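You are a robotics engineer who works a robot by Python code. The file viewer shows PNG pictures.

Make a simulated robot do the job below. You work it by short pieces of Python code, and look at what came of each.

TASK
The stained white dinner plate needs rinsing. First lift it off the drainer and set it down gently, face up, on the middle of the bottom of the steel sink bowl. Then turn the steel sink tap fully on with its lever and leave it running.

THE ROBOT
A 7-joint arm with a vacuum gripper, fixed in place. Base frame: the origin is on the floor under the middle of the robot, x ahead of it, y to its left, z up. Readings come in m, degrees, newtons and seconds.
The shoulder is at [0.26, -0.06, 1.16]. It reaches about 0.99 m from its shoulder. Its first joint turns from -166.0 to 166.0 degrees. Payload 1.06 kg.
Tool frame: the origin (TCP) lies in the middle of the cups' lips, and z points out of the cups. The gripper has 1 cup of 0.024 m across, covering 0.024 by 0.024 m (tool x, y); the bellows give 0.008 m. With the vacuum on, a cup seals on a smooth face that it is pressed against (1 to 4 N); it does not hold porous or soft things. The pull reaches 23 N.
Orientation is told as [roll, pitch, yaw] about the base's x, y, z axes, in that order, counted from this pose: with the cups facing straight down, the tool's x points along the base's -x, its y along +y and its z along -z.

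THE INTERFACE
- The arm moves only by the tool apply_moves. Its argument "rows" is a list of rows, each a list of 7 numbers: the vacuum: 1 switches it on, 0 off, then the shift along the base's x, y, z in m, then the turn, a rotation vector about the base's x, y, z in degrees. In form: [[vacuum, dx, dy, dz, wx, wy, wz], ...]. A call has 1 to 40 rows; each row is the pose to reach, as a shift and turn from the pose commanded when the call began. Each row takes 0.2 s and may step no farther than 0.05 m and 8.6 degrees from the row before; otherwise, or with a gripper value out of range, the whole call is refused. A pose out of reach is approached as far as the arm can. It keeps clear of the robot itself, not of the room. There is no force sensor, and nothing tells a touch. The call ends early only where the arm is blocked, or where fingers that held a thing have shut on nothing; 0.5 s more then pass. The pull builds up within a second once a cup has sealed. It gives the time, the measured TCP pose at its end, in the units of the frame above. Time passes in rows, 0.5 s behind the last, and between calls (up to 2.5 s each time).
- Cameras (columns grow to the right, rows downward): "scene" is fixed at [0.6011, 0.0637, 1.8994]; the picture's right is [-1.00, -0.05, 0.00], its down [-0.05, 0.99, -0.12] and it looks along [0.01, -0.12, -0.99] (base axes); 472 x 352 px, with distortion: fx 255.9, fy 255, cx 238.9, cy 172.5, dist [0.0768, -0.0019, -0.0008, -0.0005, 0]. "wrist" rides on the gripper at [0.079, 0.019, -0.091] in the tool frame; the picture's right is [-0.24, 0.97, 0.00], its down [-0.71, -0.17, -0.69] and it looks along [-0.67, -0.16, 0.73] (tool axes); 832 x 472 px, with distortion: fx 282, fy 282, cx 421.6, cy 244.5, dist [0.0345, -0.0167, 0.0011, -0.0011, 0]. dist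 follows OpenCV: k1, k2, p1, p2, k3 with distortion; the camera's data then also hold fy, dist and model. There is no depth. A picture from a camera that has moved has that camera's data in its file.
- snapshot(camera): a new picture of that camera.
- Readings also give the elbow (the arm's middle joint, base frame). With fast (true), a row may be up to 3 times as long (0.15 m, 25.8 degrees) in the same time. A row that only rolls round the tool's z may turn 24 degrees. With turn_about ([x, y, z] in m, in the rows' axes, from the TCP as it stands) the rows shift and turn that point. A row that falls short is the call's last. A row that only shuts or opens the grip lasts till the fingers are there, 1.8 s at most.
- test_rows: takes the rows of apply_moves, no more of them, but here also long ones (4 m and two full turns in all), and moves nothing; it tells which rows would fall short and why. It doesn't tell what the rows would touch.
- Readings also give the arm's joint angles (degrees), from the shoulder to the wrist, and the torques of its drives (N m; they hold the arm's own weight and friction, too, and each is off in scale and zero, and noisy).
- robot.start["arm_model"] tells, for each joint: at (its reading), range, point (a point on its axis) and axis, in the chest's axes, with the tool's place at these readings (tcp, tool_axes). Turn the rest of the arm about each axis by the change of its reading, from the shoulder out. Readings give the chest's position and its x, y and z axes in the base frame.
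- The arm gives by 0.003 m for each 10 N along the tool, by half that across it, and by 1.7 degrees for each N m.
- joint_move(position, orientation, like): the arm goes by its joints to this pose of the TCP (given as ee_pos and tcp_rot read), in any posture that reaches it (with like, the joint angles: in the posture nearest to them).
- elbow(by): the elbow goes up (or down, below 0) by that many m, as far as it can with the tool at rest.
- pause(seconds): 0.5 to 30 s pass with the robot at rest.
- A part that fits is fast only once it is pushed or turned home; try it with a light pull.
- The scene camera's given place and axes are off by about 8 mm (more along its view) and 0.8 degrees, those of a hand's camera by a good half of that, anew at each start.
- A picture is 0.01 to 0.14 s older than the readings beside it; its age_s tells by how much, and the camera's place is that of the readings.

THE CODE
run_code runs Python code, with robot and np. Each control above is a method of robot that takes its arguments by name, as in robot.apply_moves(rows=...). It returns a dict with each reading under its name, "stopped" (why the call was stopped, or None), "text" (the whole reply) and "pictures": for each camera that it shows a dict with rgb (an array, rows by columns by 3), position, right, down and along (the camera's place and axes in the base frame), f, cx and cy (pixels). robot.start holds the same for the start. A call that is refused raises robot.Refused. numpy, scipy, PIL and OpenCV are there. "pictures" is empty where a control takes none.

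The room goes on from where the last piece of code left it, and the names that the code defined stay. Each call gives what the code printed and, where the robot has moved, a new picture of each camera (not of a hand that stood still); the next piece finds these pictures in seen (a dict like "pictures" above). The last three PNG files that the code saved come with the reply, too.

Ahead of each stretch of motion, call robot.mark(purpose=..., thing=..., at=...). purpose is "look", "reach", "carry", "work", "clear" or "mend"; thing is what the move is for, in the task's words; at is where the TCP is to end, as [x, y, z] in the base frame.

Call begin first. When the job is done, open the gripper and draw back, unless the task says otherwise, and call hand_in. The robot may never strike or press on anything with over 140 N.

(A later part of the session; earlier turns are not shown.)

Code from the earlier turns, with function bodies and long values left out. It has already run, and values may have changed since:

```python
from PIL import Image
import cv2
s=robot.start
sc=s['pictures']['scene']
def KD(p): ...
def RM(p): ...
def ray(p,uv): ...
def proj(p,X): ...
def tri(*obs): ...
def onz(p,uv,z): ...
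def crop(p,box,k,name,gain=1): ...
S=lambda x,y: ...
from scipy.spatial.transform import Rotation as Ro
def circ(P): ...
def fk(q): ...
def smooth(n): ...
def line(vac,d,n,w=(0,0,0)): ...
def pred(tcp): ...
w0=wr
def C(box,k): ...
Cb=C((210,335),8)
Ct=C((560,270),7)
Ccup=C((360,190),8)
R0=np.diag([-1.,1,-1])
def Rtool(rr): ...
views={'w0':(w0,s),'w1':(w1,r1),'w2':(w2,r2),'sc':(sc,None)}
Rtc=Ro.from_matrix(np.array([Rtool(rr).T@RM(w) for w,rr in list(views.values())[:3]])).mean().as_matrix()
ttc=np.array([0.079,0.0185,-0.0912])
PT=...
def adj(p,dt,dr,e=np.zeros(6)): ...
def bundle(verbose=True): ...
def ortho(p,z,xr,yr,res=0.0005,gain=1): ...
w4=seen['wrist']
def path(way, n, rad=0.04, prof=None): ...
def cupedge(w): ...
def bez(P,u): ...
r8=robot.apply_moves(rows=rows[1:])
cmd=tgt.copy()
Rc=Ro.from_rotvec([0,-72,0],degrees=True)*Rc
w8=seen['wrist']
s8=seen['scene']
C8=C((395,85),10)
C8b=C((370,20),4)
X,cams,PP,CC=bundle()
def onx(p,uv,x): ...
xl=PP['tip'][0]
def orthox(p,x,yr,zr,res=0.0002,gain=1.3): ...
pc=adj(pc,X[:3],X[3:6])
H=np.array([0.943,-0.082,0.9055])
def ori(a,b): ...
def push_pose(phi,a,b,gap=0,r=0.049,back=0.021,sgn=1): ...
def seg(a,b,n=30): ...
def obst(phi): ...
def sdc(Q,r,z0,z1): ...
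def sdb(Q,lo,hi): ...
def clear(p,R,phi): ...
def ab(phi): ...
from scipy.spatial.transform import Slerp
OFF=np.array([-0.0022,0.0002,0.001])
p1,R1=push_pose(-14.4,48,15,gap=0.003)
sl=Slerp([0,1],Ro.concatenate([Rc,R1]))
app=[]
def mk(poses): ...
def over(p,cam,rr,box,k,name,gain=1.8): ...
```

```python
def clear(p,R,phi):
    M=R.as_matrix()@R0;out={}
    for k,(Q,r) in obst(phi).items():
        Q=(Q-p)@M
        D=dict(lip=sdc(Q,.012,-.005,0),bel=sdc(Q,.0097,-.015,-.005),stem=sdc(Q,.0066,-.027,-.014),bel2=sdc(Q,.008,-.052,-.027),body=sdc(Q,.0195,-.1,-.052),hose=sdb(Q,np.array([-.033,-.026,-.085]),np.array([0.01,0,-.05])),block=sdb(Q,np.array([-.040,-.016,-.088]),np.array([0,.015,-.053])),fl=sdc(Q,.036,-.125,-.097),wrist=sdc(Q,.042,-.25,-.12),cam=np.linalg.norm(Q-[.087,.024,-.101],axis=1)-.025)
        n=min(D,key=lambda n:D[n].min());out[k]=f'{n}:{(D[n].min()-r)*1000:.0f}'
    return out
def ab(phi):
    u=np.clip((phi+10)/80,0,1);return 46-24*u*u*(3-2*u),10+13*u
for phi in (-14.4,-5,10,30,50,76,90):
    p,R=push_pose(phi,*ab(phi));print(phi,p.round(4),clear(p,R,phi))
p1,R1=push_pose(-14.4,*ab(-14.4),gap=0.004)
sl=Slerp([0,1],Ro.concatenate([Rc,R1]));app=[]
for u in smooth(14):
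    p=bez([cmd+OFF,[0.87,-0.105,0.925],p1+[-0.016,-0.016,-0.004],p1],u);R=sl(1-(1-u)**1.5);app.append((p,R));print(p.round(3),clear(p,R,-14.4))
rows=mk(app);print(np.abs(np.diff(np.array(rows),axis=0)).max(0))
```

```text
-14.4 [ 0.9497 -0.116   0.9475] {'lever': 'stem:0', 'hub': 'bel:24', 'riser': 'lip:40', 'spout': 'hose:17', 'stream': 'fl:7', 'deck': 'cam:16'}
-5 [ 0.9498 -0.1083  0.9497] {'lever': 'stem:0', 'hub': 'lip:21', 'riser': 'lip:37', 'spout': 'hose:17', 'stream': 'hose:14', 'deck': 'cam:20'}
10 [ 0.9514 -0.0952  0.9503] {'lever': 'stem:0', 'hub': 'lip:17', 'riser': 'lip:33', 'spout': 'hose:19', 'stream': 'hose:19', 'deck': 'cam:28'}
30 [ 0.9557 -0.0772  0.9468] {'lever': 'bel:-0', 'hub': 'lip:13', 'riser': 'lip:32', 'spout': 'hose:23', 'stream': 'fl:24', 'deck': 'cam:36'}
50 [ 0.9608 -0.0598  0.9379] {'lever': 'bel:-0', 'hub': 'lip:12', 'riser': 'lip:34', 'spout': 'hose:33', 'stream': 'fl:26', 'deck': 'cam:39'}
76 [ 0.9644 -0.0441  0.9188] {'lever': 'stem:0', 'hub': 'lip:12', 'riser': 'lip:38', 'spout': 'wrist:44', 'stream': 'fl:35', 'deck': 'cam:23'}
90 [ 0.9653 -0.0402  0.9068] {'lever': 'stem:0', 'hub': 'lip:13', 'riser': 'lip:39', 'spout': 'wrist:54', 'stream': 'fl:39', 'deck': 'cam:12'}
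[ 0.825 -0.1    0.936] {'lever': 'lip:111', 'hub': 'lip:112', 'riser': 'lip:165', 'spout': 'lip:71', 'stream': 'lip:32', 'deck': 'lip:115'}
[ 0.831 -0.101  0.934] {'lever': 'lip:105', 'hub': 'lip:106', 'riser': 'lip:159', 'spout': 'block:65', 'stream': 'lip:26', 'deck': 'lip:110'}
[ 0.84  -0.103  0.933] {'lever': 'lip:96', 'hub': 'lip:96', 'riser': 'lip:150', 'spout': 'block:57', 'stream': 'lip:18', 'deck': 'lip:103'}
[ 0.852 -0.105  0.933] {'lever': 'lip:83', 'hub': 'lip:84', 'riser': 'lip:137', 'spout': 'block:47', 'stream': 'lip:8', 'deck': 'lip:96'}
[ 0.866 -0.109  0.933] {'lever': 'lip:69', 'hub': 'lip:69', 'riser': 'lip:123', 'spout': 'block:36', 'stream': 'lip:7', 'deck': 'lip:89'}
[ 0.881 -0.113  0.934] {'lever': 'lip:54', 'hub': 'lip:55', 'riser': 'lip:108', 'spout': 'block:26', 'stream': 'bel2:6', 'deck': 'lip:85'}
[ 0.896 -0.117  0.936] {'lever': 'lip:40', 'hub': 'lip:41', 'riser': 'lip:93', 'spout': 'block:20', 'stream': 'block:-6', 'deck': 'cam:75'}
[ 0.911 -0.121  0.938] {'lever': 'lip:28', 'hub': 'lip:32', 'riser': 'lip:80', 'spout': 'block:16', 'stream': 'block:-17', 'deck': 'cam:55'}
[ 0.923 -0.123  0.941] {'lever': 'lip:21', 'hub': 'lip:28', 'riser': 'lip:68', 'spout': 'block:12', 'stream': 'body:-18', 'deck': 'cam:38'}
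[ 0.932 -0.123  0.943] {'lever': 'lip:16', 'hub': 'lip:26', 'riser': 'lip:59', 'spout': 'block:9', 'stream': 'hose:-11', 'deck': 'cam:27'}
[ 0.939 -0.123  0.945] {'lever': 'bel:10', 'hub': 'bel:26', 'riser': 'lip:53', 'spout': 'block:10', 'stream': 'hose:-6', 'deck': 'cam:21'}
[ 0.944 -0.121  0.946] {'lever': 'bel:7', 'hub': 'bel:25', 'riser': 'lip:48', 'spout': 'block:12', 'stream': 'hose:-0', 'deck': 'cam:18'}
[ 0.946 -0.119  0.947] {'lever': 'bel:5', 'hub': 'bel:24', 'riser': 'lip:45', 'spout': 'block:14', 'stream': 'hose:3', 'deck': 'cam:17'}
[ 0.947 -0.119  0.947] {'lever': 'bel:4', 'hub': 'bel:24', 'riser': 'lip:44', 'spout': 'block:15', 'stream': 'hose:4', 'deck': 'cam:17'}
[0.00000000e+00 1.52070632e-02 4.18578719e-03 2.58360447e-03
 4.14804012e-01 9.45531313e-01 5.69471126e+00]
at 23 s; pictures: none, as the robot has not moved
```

```python
def go(poses):
    global cmd,Rc
    r=robot.apply_moves(rows=mk(poses));cmd=poses[-1][0]-OFF;Rc=poses[-1][1]
    print(r['text']);print('stopped',r['stopped'],'err',(np.array(r['ee_pos'])-poses[-1][0]).round(4),(Ro.from_euler('xyz',r['tcp_rot'],degrees=True)*Rc.inv()).as_rotvec(degrees=True).round(2));return r
robot.mark(purpose='reach',thing='the lever of the steel sink tap',at=p1.round(4).tolist())
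r9=go(app)
```

```text
t: 25.9
ee_pos: [0.9459, -0.1181, 0.9465]
tcp_rot: [-2.1, -80.2, -43.8]
joint angles: [-28.4, 68.2, -26.2, 85.0, 80.1, -48.5, -22.1]
joint torques: [0.25, -28.17, -5.12, -4.66, -0.61, -0.49, 0.01]
elbow: [0.6174, 0.11, 1.2788]
joints allow a turn about the tool's z of: [200.0, -150.0]
chest position: [0.262, -0.0001, 1.1587]
chest axes: [[1.0, 0.0, -0.0013], [0.0, 1.0, -0.0001], [0.0013, 0.0001, 1.0]]
stopped None err [-0.0009  0.0006 -0.0003] [-0.4   0.11  0.13]
at 26 s; pictures: scene, wrist
```

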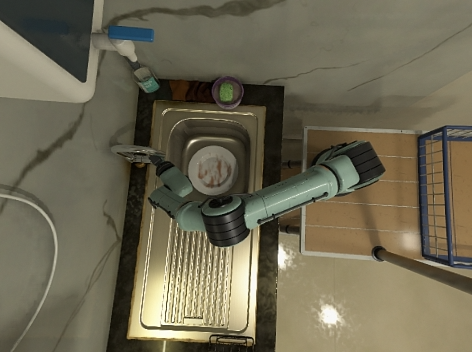

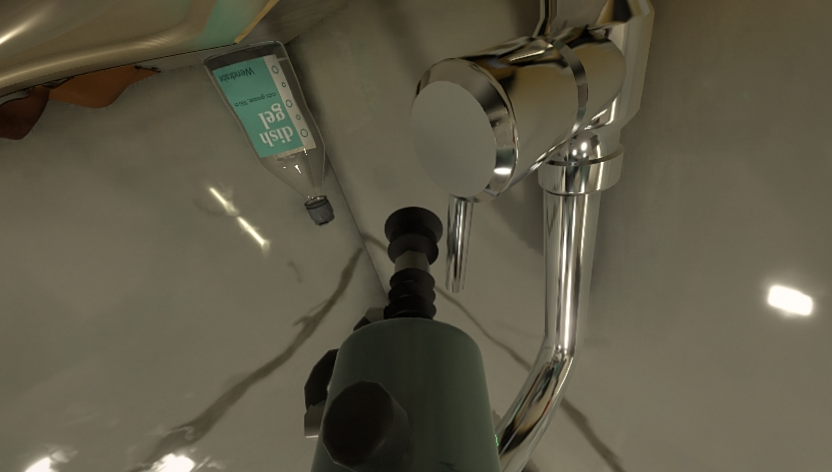

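```python
w9=seen['wrist'];s9=seen['scene']
crop(w9,(370,30,640,320),5,'a.png',1.4)
Image.fromarray(ortho(cams['sc']|{'rgb':s9['rgb']},0.644,(0.5,1.0),(-0.35,0.15),.0005,1.5)).save('b.png')
```

```text
at 26 s; pictures: a.png, b.png
```

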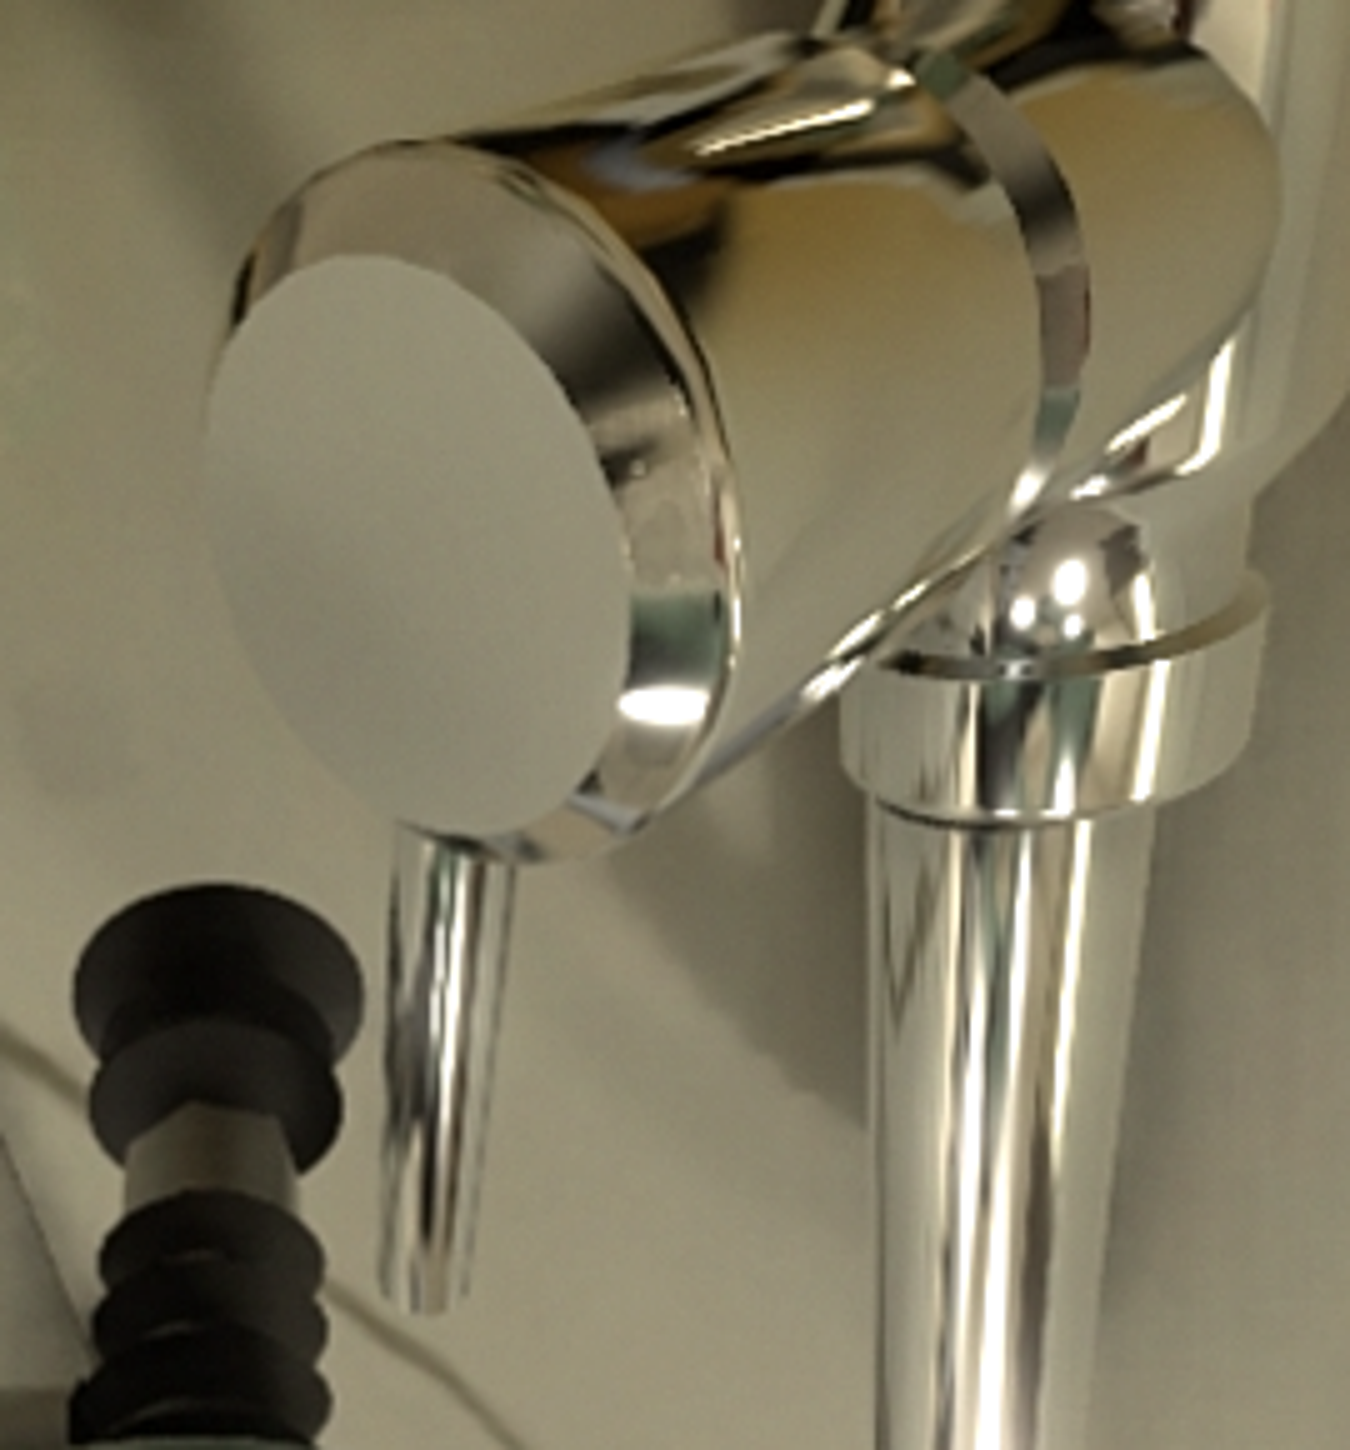

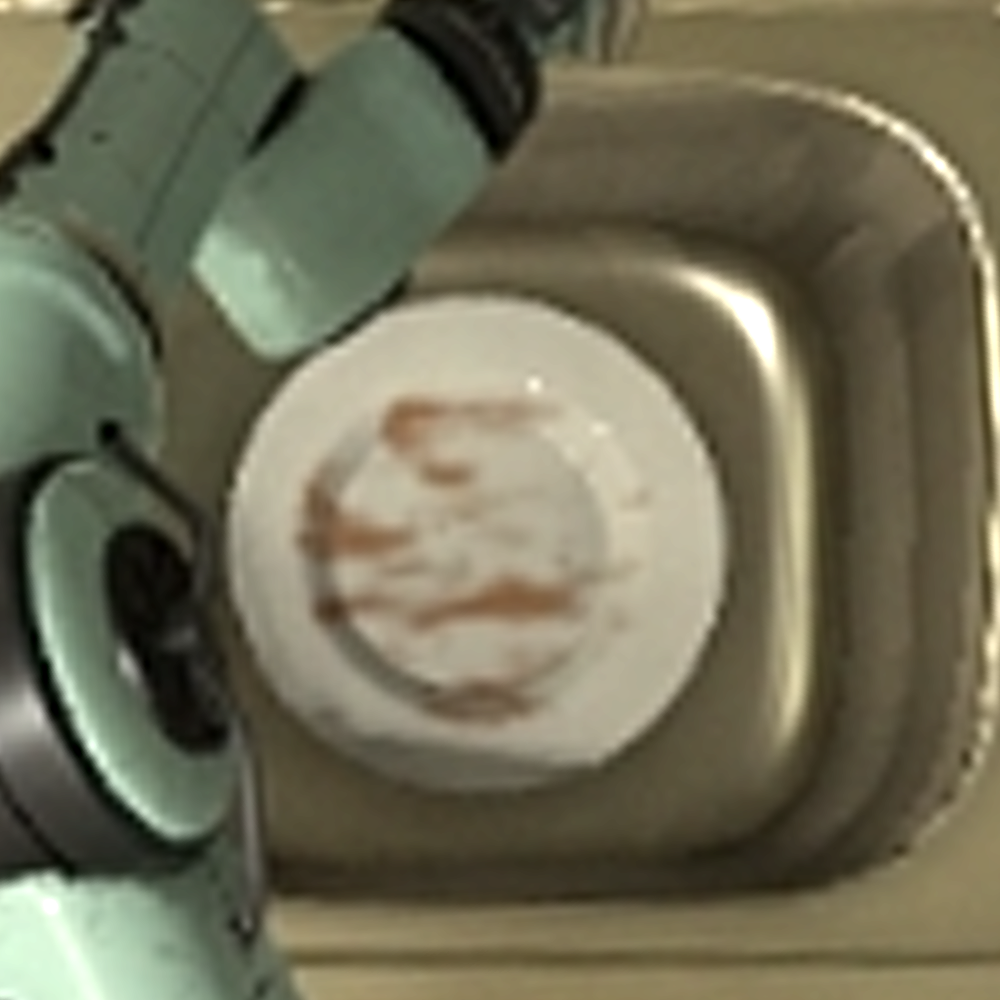

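```python
C9=C((370,30),5)
cam=lambda w:adj(w,X[:3],X[3:6])
face9=[C9(*p) for p in [(350,254),(450,278),(540,362),(600,470),(632,620),(615,740),(555,818),(480,838),(400,820),(230,335),(285,270)]]
def fitface(c,uvs,x):
    Q=np.array([onx(c,uv,x) for uv in uvs]);ce,r_=circ(Q[:,1:]);return ce,r_,np.std(np.linalg.norm(Q[:,1:]-ce,axis=1))
print('w8',fitface(cams['w8'],[C8(*p) for p in [(293,425),(672,425),(480,222),(480,630),(350,585),(610,580),(350,280),(620,285)]],0.9384))
for x in (0.936,0.9384,0.941): print(x,fitface(cam(w9),face9,x))
print(tri((cam(w9),C9(423,1292)),(cams['w8'],C8(443,1203))),tri((cam(w9),C9(423,1292)),(cams['w1'],Cb(197,790))))
for x in (0.941,0.943,0.945): print(onx(cam(w9),C9(423,1292),x),onx(cam(w9),C9(452,880),x))
print(cam(w9)['position']-Rtool(r9)@pc['position'],r9['ee_pos'])
```

```text
w8 (array([-0.08216789,  0.90586747]), np.float64(0.013951818421035274), np.float64(0.00016954383077646056))
0.936 (array([-0.07899277,  0.90594967]), np.float64(0.012853396198767516), np.float64(0.0001419534109599249))
0.9384 (array([-0.08149549,  0.90685391]), np.float64(0.013531922925112216), np.float64(0.00014944708669708393))
0.941 (array([-0.08420676,  0.9078335 ]), np.float64(0.014266993545350234), np.float64(0.00015756523541227138))
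(array([ 0.9427, -0.0969,  0.9644]), [0.0003, 0.0003]) (array([ 0.9415, -0.0959,  0.9633]), [0.0004, 0.0004])
[ 0.941      -0.09466151  0.96220051] [ 0.941      -0.08375865  0.9247469 ]
[ 0.943      -0.09716145  0.96510875] [ 0.943      -0.08582649  0.92617076]
[ 0.945      -0.0996614   0.96801699] [ 0.945      -0.08789433  0.92759462]
[ 0.94663222 -0.11956582  0.94635241] [0.9459, -0.1181, 0.9465]
at 26 s; pictures: none, as the robot has not moved
```

```python
p2,R2=push_pose(-9,*ab(-9))
robot.mark(purpose='work',thing='the lever of the steel sink tap',at=p2.round(4).tolist())
r10=go([(p1+(p2-p1)*u,R2) for u in (0.35,0.7,0.9,1)])
```

```text
t: 27.1
ee_pos: [0.9498, -0.1112, 0.9487]
tcp_rot: [-1.2, -79.8, -45.0]
joint angles: [-28.3, 67.7, -25.6, 84.0, 81.6, -48.5, -24.2]
joint torques: [-0.89, -28.66, -4.82, -5.51, -0.6, -0.79, 0.0]
elbow: [0.6132, 0.1143, 1.2812]
joints allow a turn about the tool's z of: [200.0, -140.0]
chest position: [0.2621, -0.0002, 1.1587]
chest axes: [[1.0, 0.0, -0.0013], [0.0, 1.0, -0.0001], [0.0013, 0.0001, 1.0]]
stopped None err [ 0.0001  0.0004 -0.0004] [-0.12  0.18 -0.19]
at 27 s; pictures: scene, wrist
```

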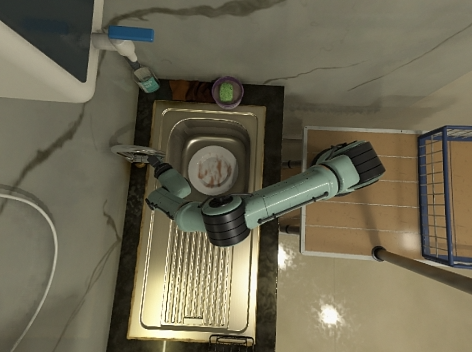

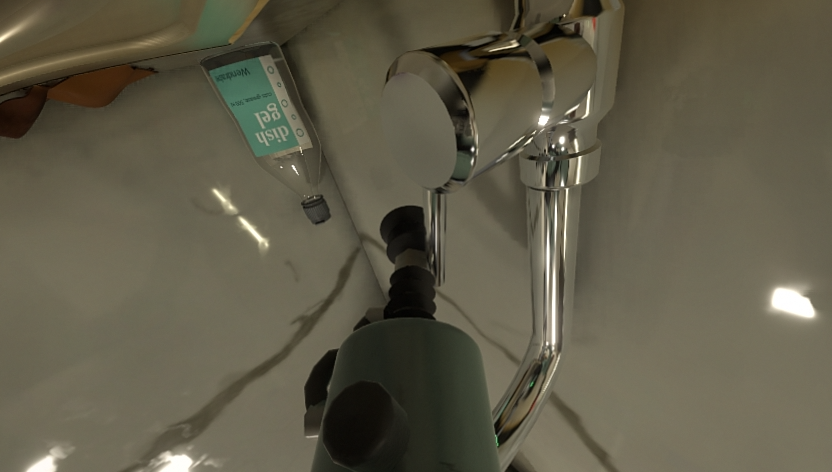

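```python
w10=seen['wrist']
crop(w10,(350,30,620,320),5,'a.png',1.5)
im=np.hstack([w9['rgb'][180:330,370:480],w10['rgb'][180:330,370:480]])
Image.fromarray((255*(im/255)**.6).astype('u1')).resize((220*7,150*7),Image.BICUBIC).save('b.png')
```

```text
at 27 s; pictures: a.png, b.png
```

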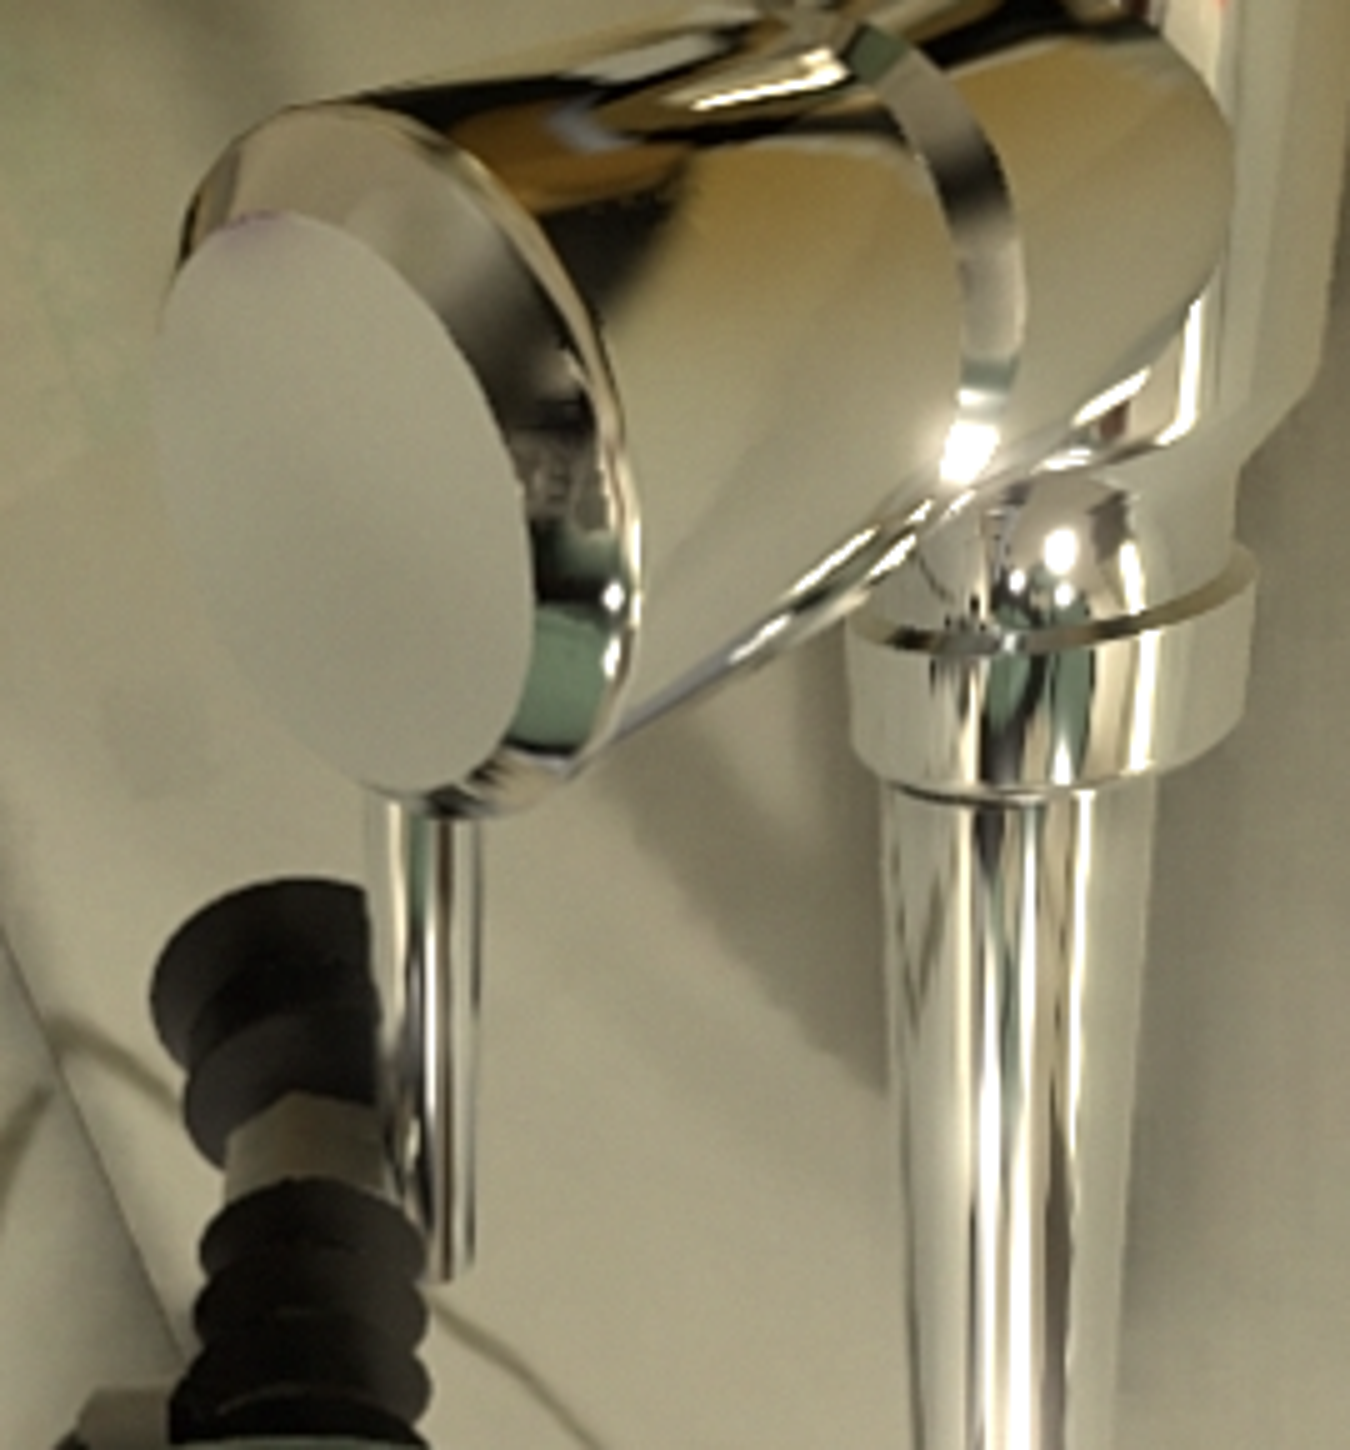

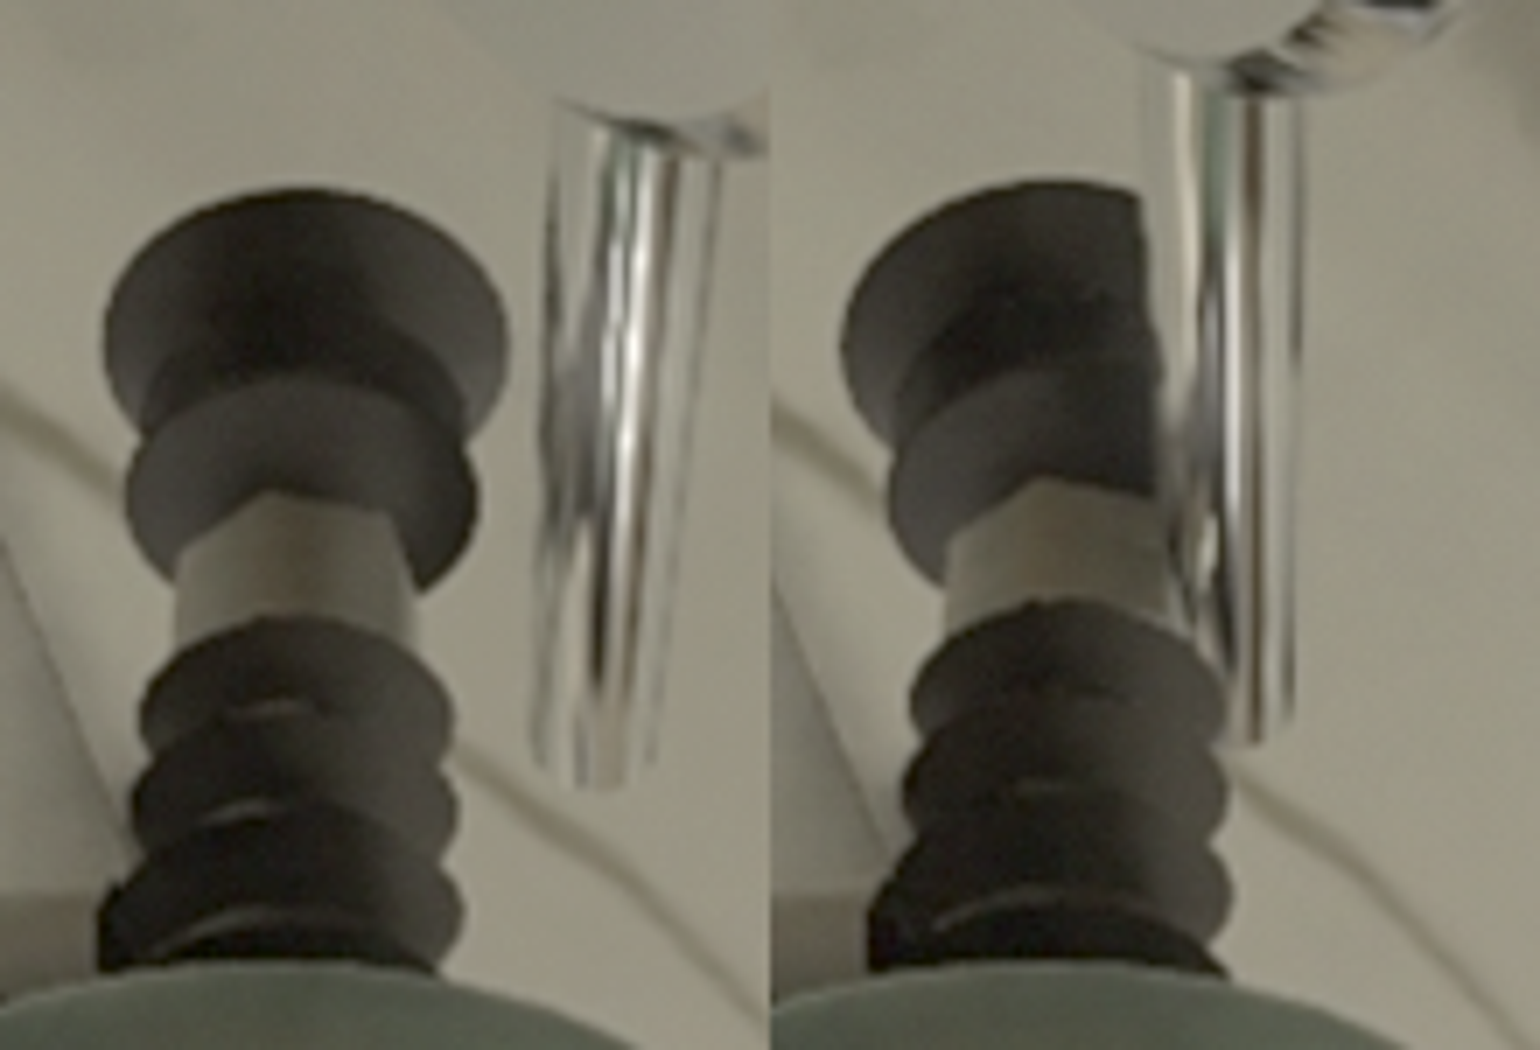

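```python
C10=C((350,30),5)
def lever_angle(w,face,tip):
    c=cam(w);ce,r_,_=fitface(c,face,0.939)
    x=c['position'][0]+(0.939-c['position'][0])*0.0138/r_
    ce,r_,e=fitface(c,face,x);T=onx(c,tip,x+0.0042)[1:]-ce
    return dict(x=round(x,4),ce=ce.round(4),e=round(e,5),ang=round(np.degrees(np.arctan2(T[0],T[1])),1),L=round(np.linalg.norm(T),4))
print(lever_angle(w9,face9,C9(423,1292)))
face10=[C10(*p) for p in [(270,210),(350,232),(430,312),(495,430),(530,560),(530,670),(495,755),(420,797),(365,783),(175,280)]]
print(lever_angle(w10,face10,C10(431,1258)))
```

```text
{'x': np.float64(0.9393), 'ce': array([-0.0825,  0.9072]), 'e': np.float64(0.00015), 'ang': np.float64(-14.7), 'L': np.float64(0.0607)}
{'x': np.float64(0.9408), 'ce': array([-0.0826,  0.9076]), 'e': np.float64(0.00012), 'ang': np.float64(-13.8), 'L': np.float64(0.0599)}
at 27 s; pictures: none, as the robot has not moved
```

```python
p3,R3=push_pose(-4,*ab(-4))
robot.mark(purpose='work',thing='the lever of the steel sink tap',at=p3.round(4).tolist())
r11=go([push_pose(f,*ab(f)) for f in (-6.5,-4)])
w11=robot.snapshot(camera='wrist')['pictures']['wrist']
crop(w11,(350,30,620,320),5,'a.png',1.5)
```

```text
t: 27.8
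ee_pos: [0.9506, -0.1069, 0.9482]
tcp_rot: [-1.5, -79.1, -44.2]
joint angles: [-28.5, 67.2, -25.4, 84.5, 81.5, -48.0, -24.5]
joint torques: [-0.77, -27.92, -3.67, -5.28, -0.51, -0.42, -0.06]
elbow: [0.6175, 0.1148, 1.2888]
joints allow a turn about the tool's z of: [200.0, -140.0]
chest position: [0.262, -0.0002, 1.1587]
chest axes: [[1.0, 0.0, -0.0013], [0.0, 1.0, -0.0001], [0.0013, 0.0001, 1.0]]
stopped None err [ 0.0007  0.0005 -0.0017] [-0.25  0.15 -0.06]
at 29 s; pictures: scene, wrist, a.png
```

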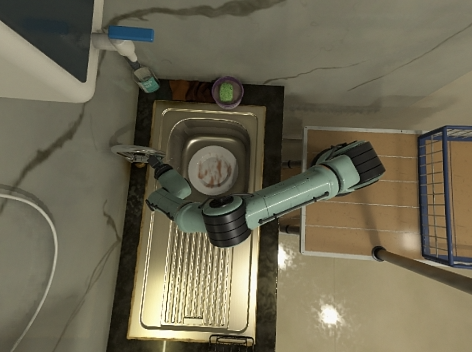

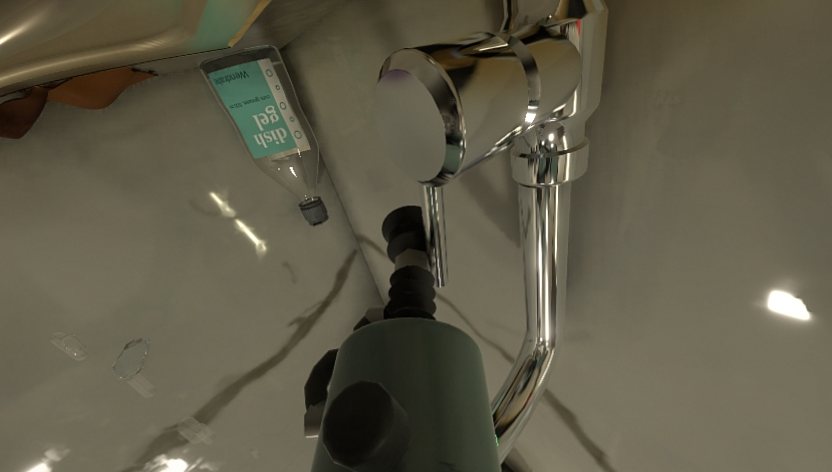

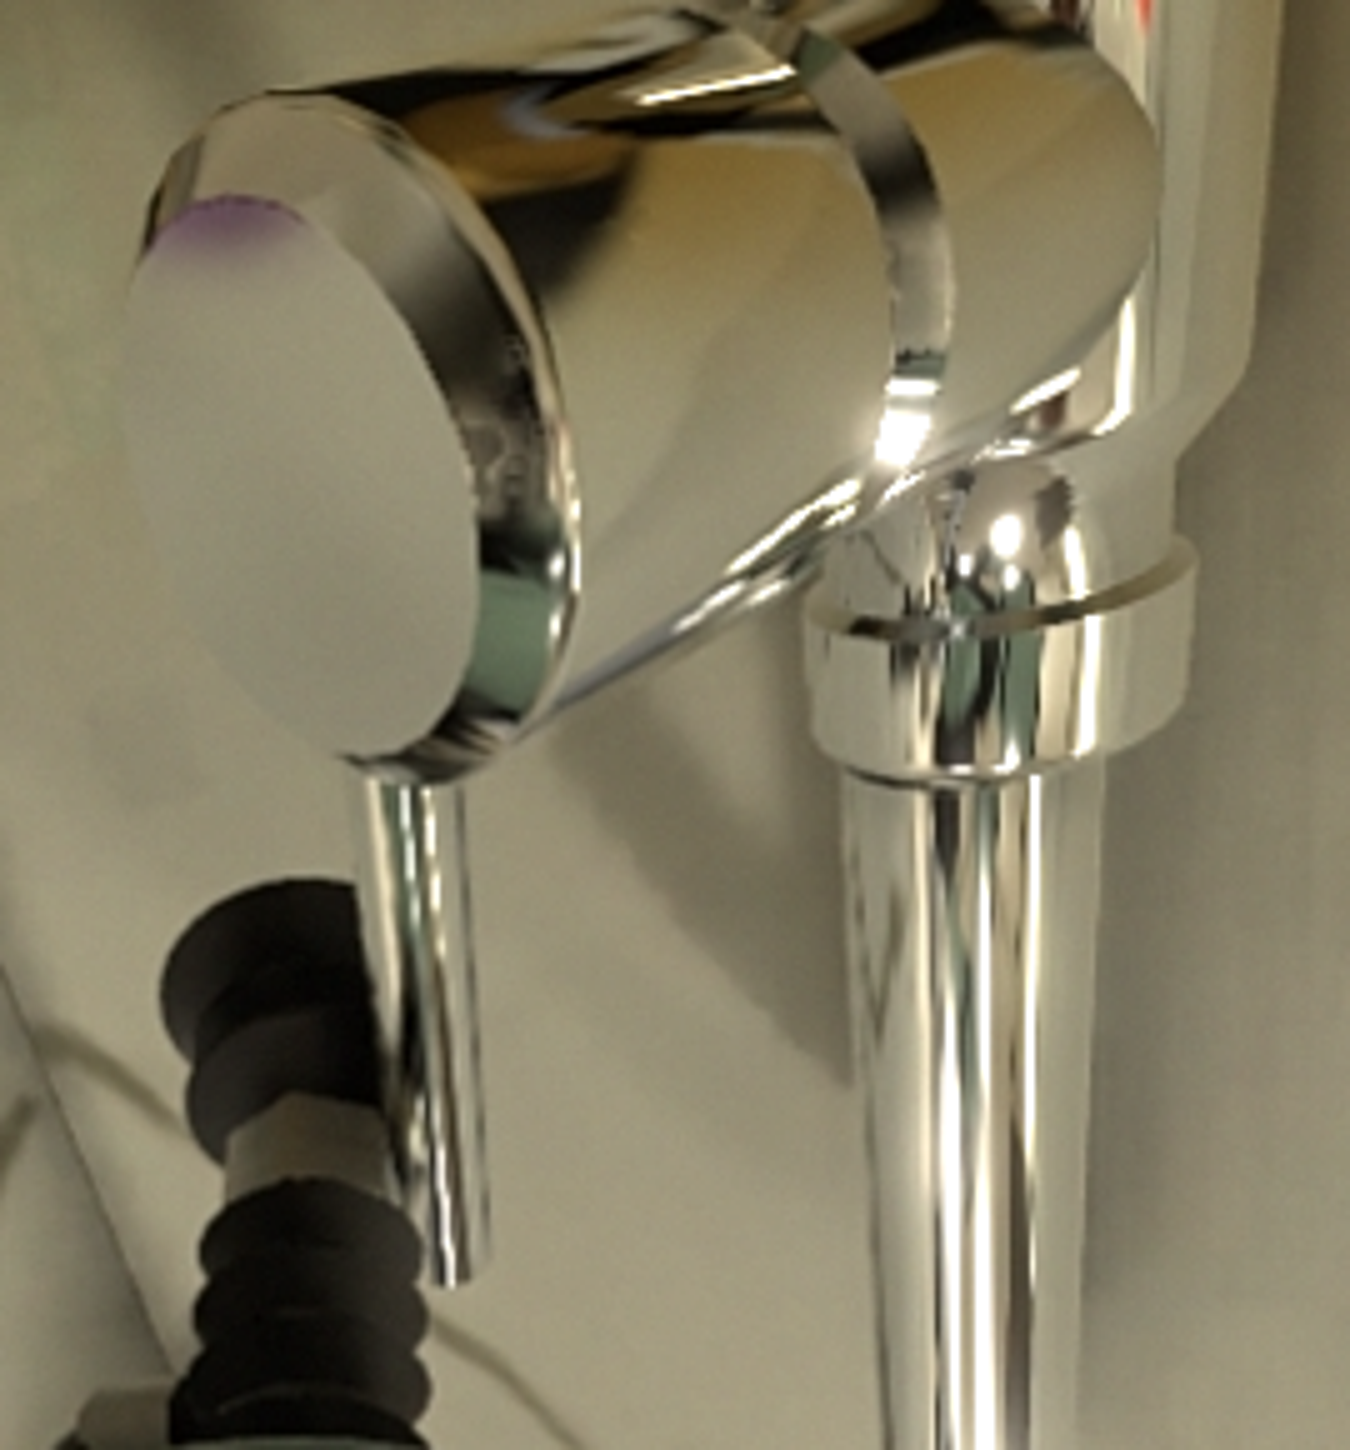

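```python
H=np.array([0.9435,-0.0823,0.9067])
fs=-4+(45+4)*smooth(9)
poses=[push_pose(f,*ab(f)) for f in fs]
robot.mark(purpose='work',thing='the lever of the steel sink tap',at=poses[-1][0].round(4).tolist())
r12=go(poses)
w12=robot.snapshot(camera='wrist')['pictures']['wrist']
crop(w12,(230,60,560,340),4,'a.png',1.5)
```

```text
t: 31.1
ee_pos: [0.9596, -0.0632, 0.9408]
tcp_rot: [0.1, -71.2, -27.4]
joint angles: [-30.4, 64.4, -24.1, 91.7, 57.1, -38.7, -8.6]
joint torques: [-0.26, -27.28, -3.85, -4.79, -0.49, -0.43, 0.04]
elbow: [0.6061, 0.1223, 1.3055]
joints allow a turn about the tool's z of: [280.0, -310.0]
chest position: [0.262, -0.0001, 1.1587]
chest axes: [[1.0, 0.0, -0.0013], [0.0, 1.0, -0.0001], [0.0013, 0.0001, 1.0]]
stopped None err [-0.0005  0.001  -0.0011] [-0.03 -0.14  0.26]
at 32 s; pictures: scene, wrist, a.png
```

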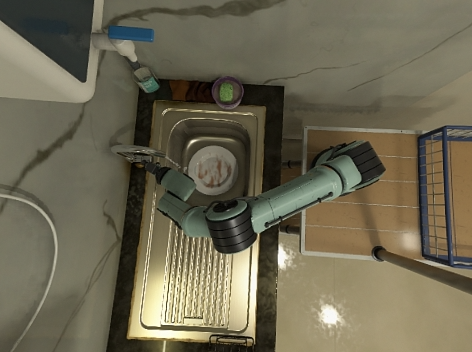

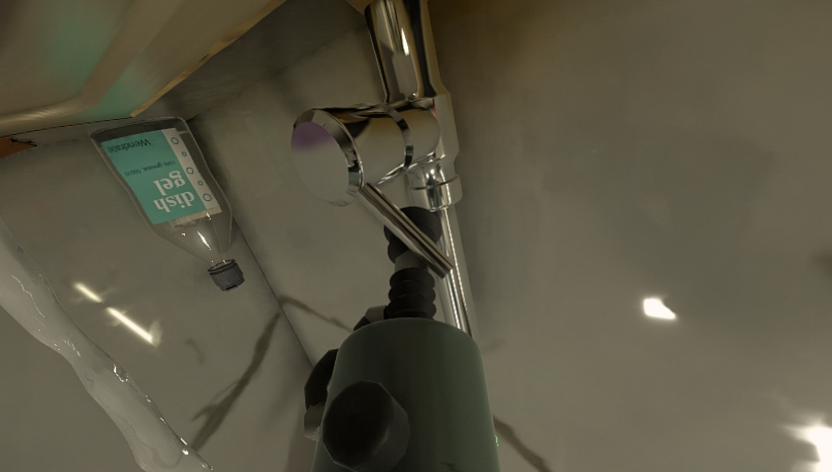

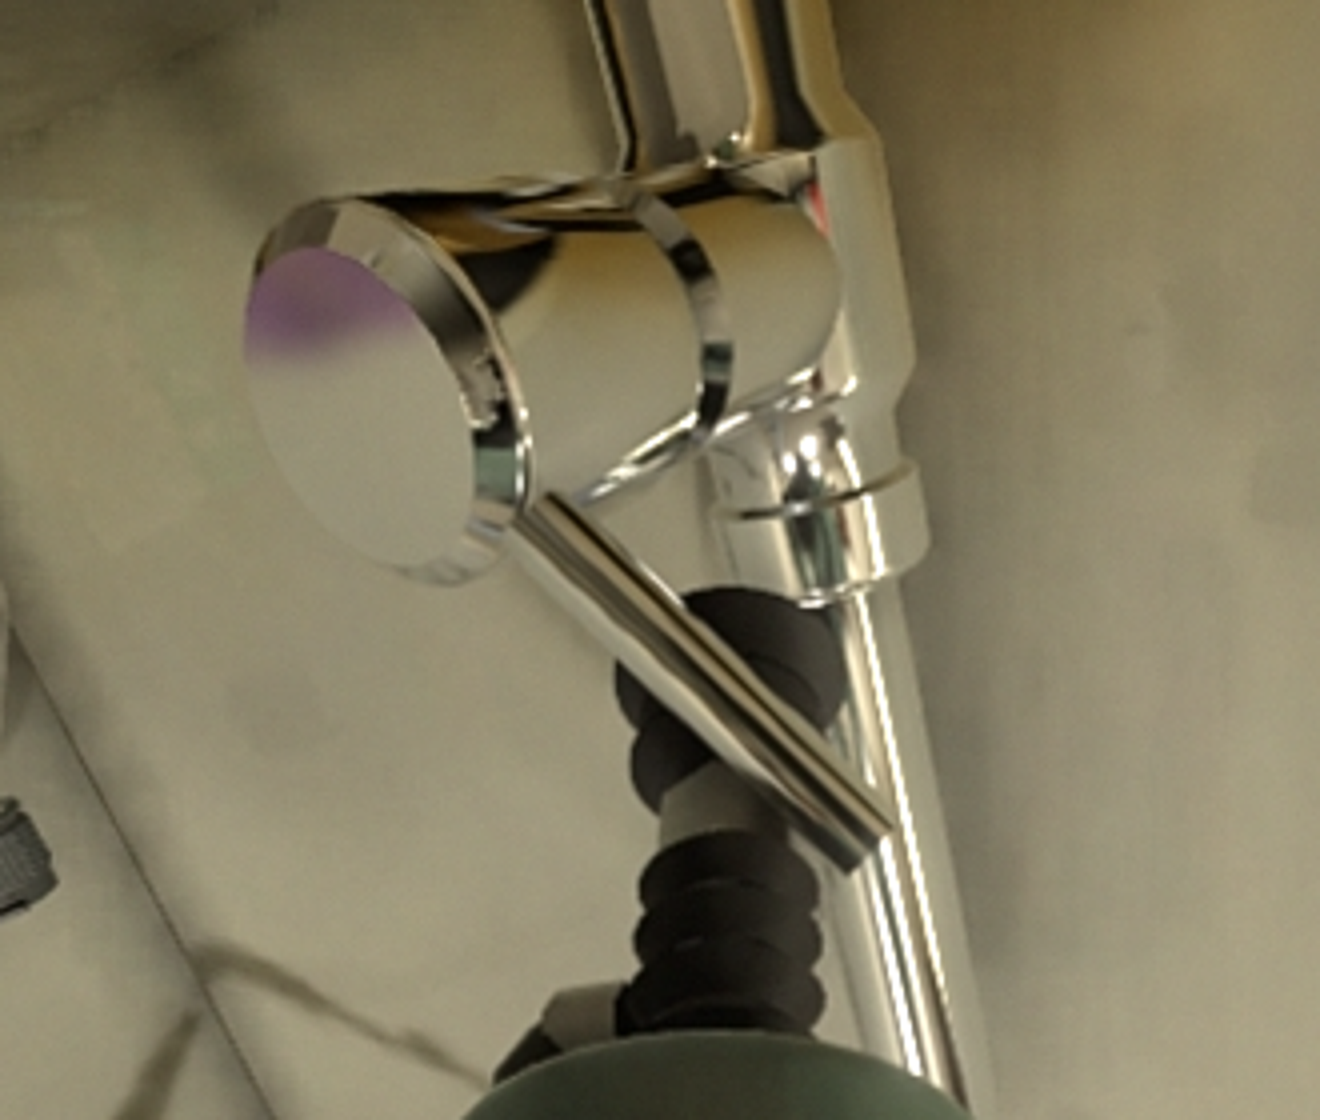

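```python
C12=C((230,60),4)
print(lever_angle(w12,[C12(*p) for p in [(320,246),(375,272),(430,335),(462,400),(475,480),(465,530),(425,566),(245,340),(258,280),(285,255)]],C12(870,850)))
```

```text
{'x': np.float64(0.9403), 'ce': array([-0.0817,  0.9064]), 'e': np.float64(0.0001), 'ang': np.float64(43.0), 'L': np.float64(0.0588)}
at 32 s; pictures: none, as the robot has not moved
```

```python
phi=45
robot.mark(purpose='work',thing='the lever of the steel sink tap',at=push_pose(78,*ab(78))[0].round(4).tolist())
for nxt in (58,69,78):
    poses=[push_pose(f,*ab(f)) for f in np.linspace(phi,nxt,4)[1:]]
    r13=go(poses);phi=nxt
    f=np.radians(phi);lag=-(np.array(r13['ee_pos'])-poses[-1][0])@[0,np.cos(f),-np.sin(f)]
    print('phi',phi,'lag',lag)
    if lag>0.0015 or r13['stopped'] or abs(r13['joint torques'][5]+0.45)>0.8: break
w13=robot.snapshot(camera='wrist')['pictures']['wrist']
crop(w13,(200,100,530,380),4,'a.png',1.5)
```

```text
t: 33.2
ee_pos: [0.9625, -0.055, 0.9335]
tcp_rot: [-1.0, -69.2, -22.5]
joint angles: [-29.8, 64.2, -22.6, 92.6, 51.0, -37.7, -5.9]
joint torques: [-0.48, -26.48, -3.16, -4.17, -0.33, -0.37, 0.02]
elbow: [0.6018, 0.119, 1.3065]
joints allow a turn about the tool's z of: [280.0, -300.0]
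chest position: [0.262, -0.0002, 1.1587]
chest axes: [[1.0, 0.0, -0.0012], [0.0, 1.0, -0.0001], [0.0012, 0.0001, 1.0]]
stopped None err [-0.0003 -0.0009 -0.0005] [-0.43 -0.09  0.02]
phi 58 lag 0.0001054372848330609
t: 34.3
ee_pos: [0.9648, -0.0491, 0.9248]
tcp_rot: [0.2, -67.2, -22.0]
joint angles: [-29.1, 64.2, -21.6, 92.4, 48.8, -36.3, -5.0]
joint torques: [-0.06, -26.18, -3.45, -4.17, -0.32, -0.23, 0.07]
elbow: [0.6065, 0.1154, 1.3068]
joints allow a turn about the tool's z of: [280.0, -300.0]
chest position: [0.2619, -0.0001, 1.1588]
chest axes: [[1.0, 0.0, -0.0012], [0.0, 1.0, -0.0001], [0.0012, 0.0001, 1.0]]
stopped None err [ 0.0005 -0.0017 -0.0008] [ 0.06 -0.06  0.2 ]
phi 69 lag -0.00010352996532913903
t: 35.5
ee_pos: [0.9647, -0.045, 0.9172]
tcp_rot: [0.2, -67.2, -22.0]
joint angles: [-29.3, 65.2, -21.4, 91.6, 49.6, -36.4, -5.3]
joint torques: [-0.64, -26.46, -3.09, -4.56, -0.42, -0.29, 0.02]
elbow: [0.608, 0.1205, 1.3022]
joints allow a turn about the tool's z of: [280.0, -300.0]
chest position: [0.262, -0.0002, 1.1587]
chest axes: [[1.0, 0.0, -0.0013], [0.0, 1.0, -0.0001], [0.0013, 0.0001, 1.0]]
stopped None err [-0.0003 -0.0013 -0.0011] [-0.   -0.21  0.18]
phi 78 lag -0.0008313719677769837
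at 36 s; pictures: scene, wrist, a.png
```

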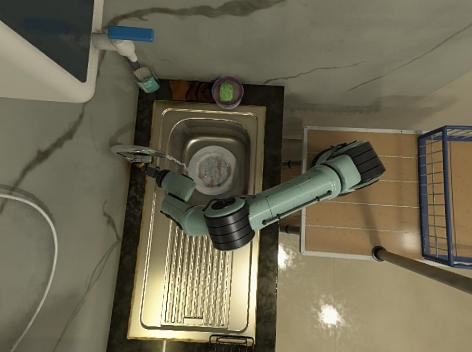

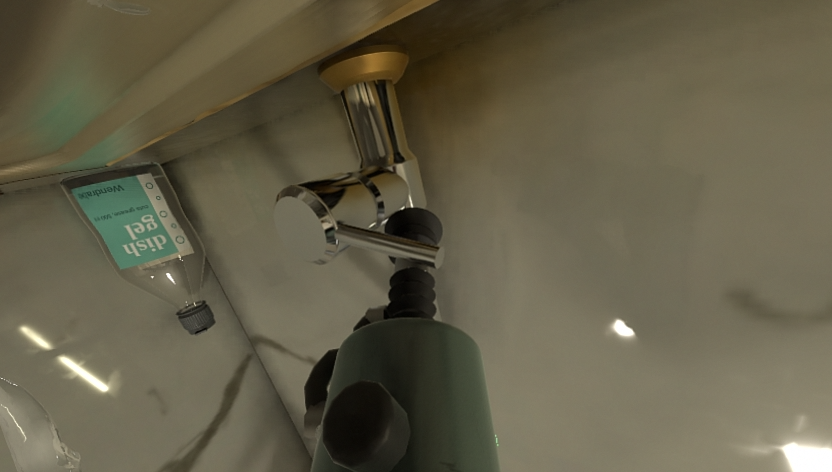

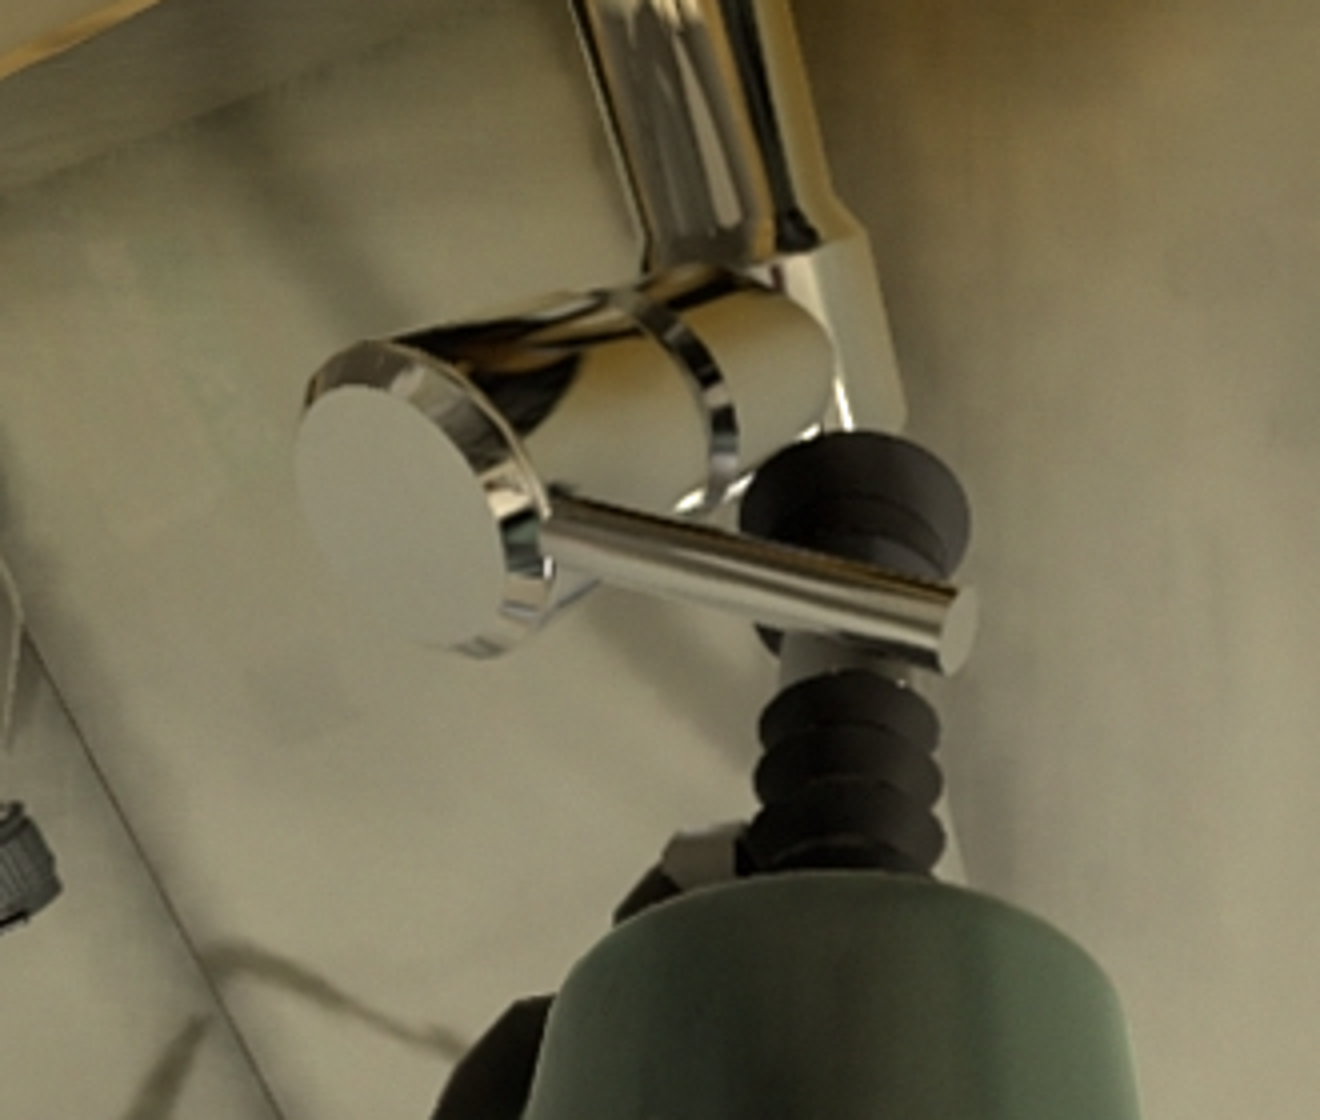

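```python
C13=C((200,100),4)
print(lever_angle(w13,[C13(*p) for p in [(350,384),(400,398),(450,440),(488,500),(506,570),(498,615),(470,642),(435,647),(308,408),(295,460)]],C13(959,630)))
poses=[push_pose(f,*ab(f)) for f in (80,82)]
robot.mark(purpose='work',thing='the lever of the steel sink tap',at=poses[-1][0].round(4).tolist())
r14=go(poses);phi=82
w14=robot.snapshot(camera='wrist')['pictures']['wrist']
crop(w14,(200,100,530,380),4,'a.png',1.5)
```

```text
{'x': np.float64(0.9387), 'ce': array([-0.0815,  0.9065]), 'e': np.float64(8e-05), 'ang': np.float64(75.6), 'L': np.float64(0.0587)}
t: 37.2
ee_pos: [0.9655, -0.0446, 0.9167]
tcp_rot: [0.4, -67.2, -22.1]
joint angles: [-29.3, 65.3, -21.3, 91.4, 49.5, -36.4, -5.3]
joint torques: [-2.75, -23.59, 0.35, -3.81, -0.37, 0.98, -0.01]
elbow: [0.6091, 0.1195, 1.2989]
joints allow a turn about the tool's z of: [280.0, -300.0]
chest position: [0.2617, -0.0004, 1.1588]
chest axes: [[1.0, -0.0001, -0.0011], [0.0001, 1.0, 0.0], [0.0011, 0.0, 1.0]]
stopped None err [ 0.0002 -0.0022  0.0017] [ 0.07 -0.24  0.27]
at 38 s; pictures: scene, wrist, a.png
```

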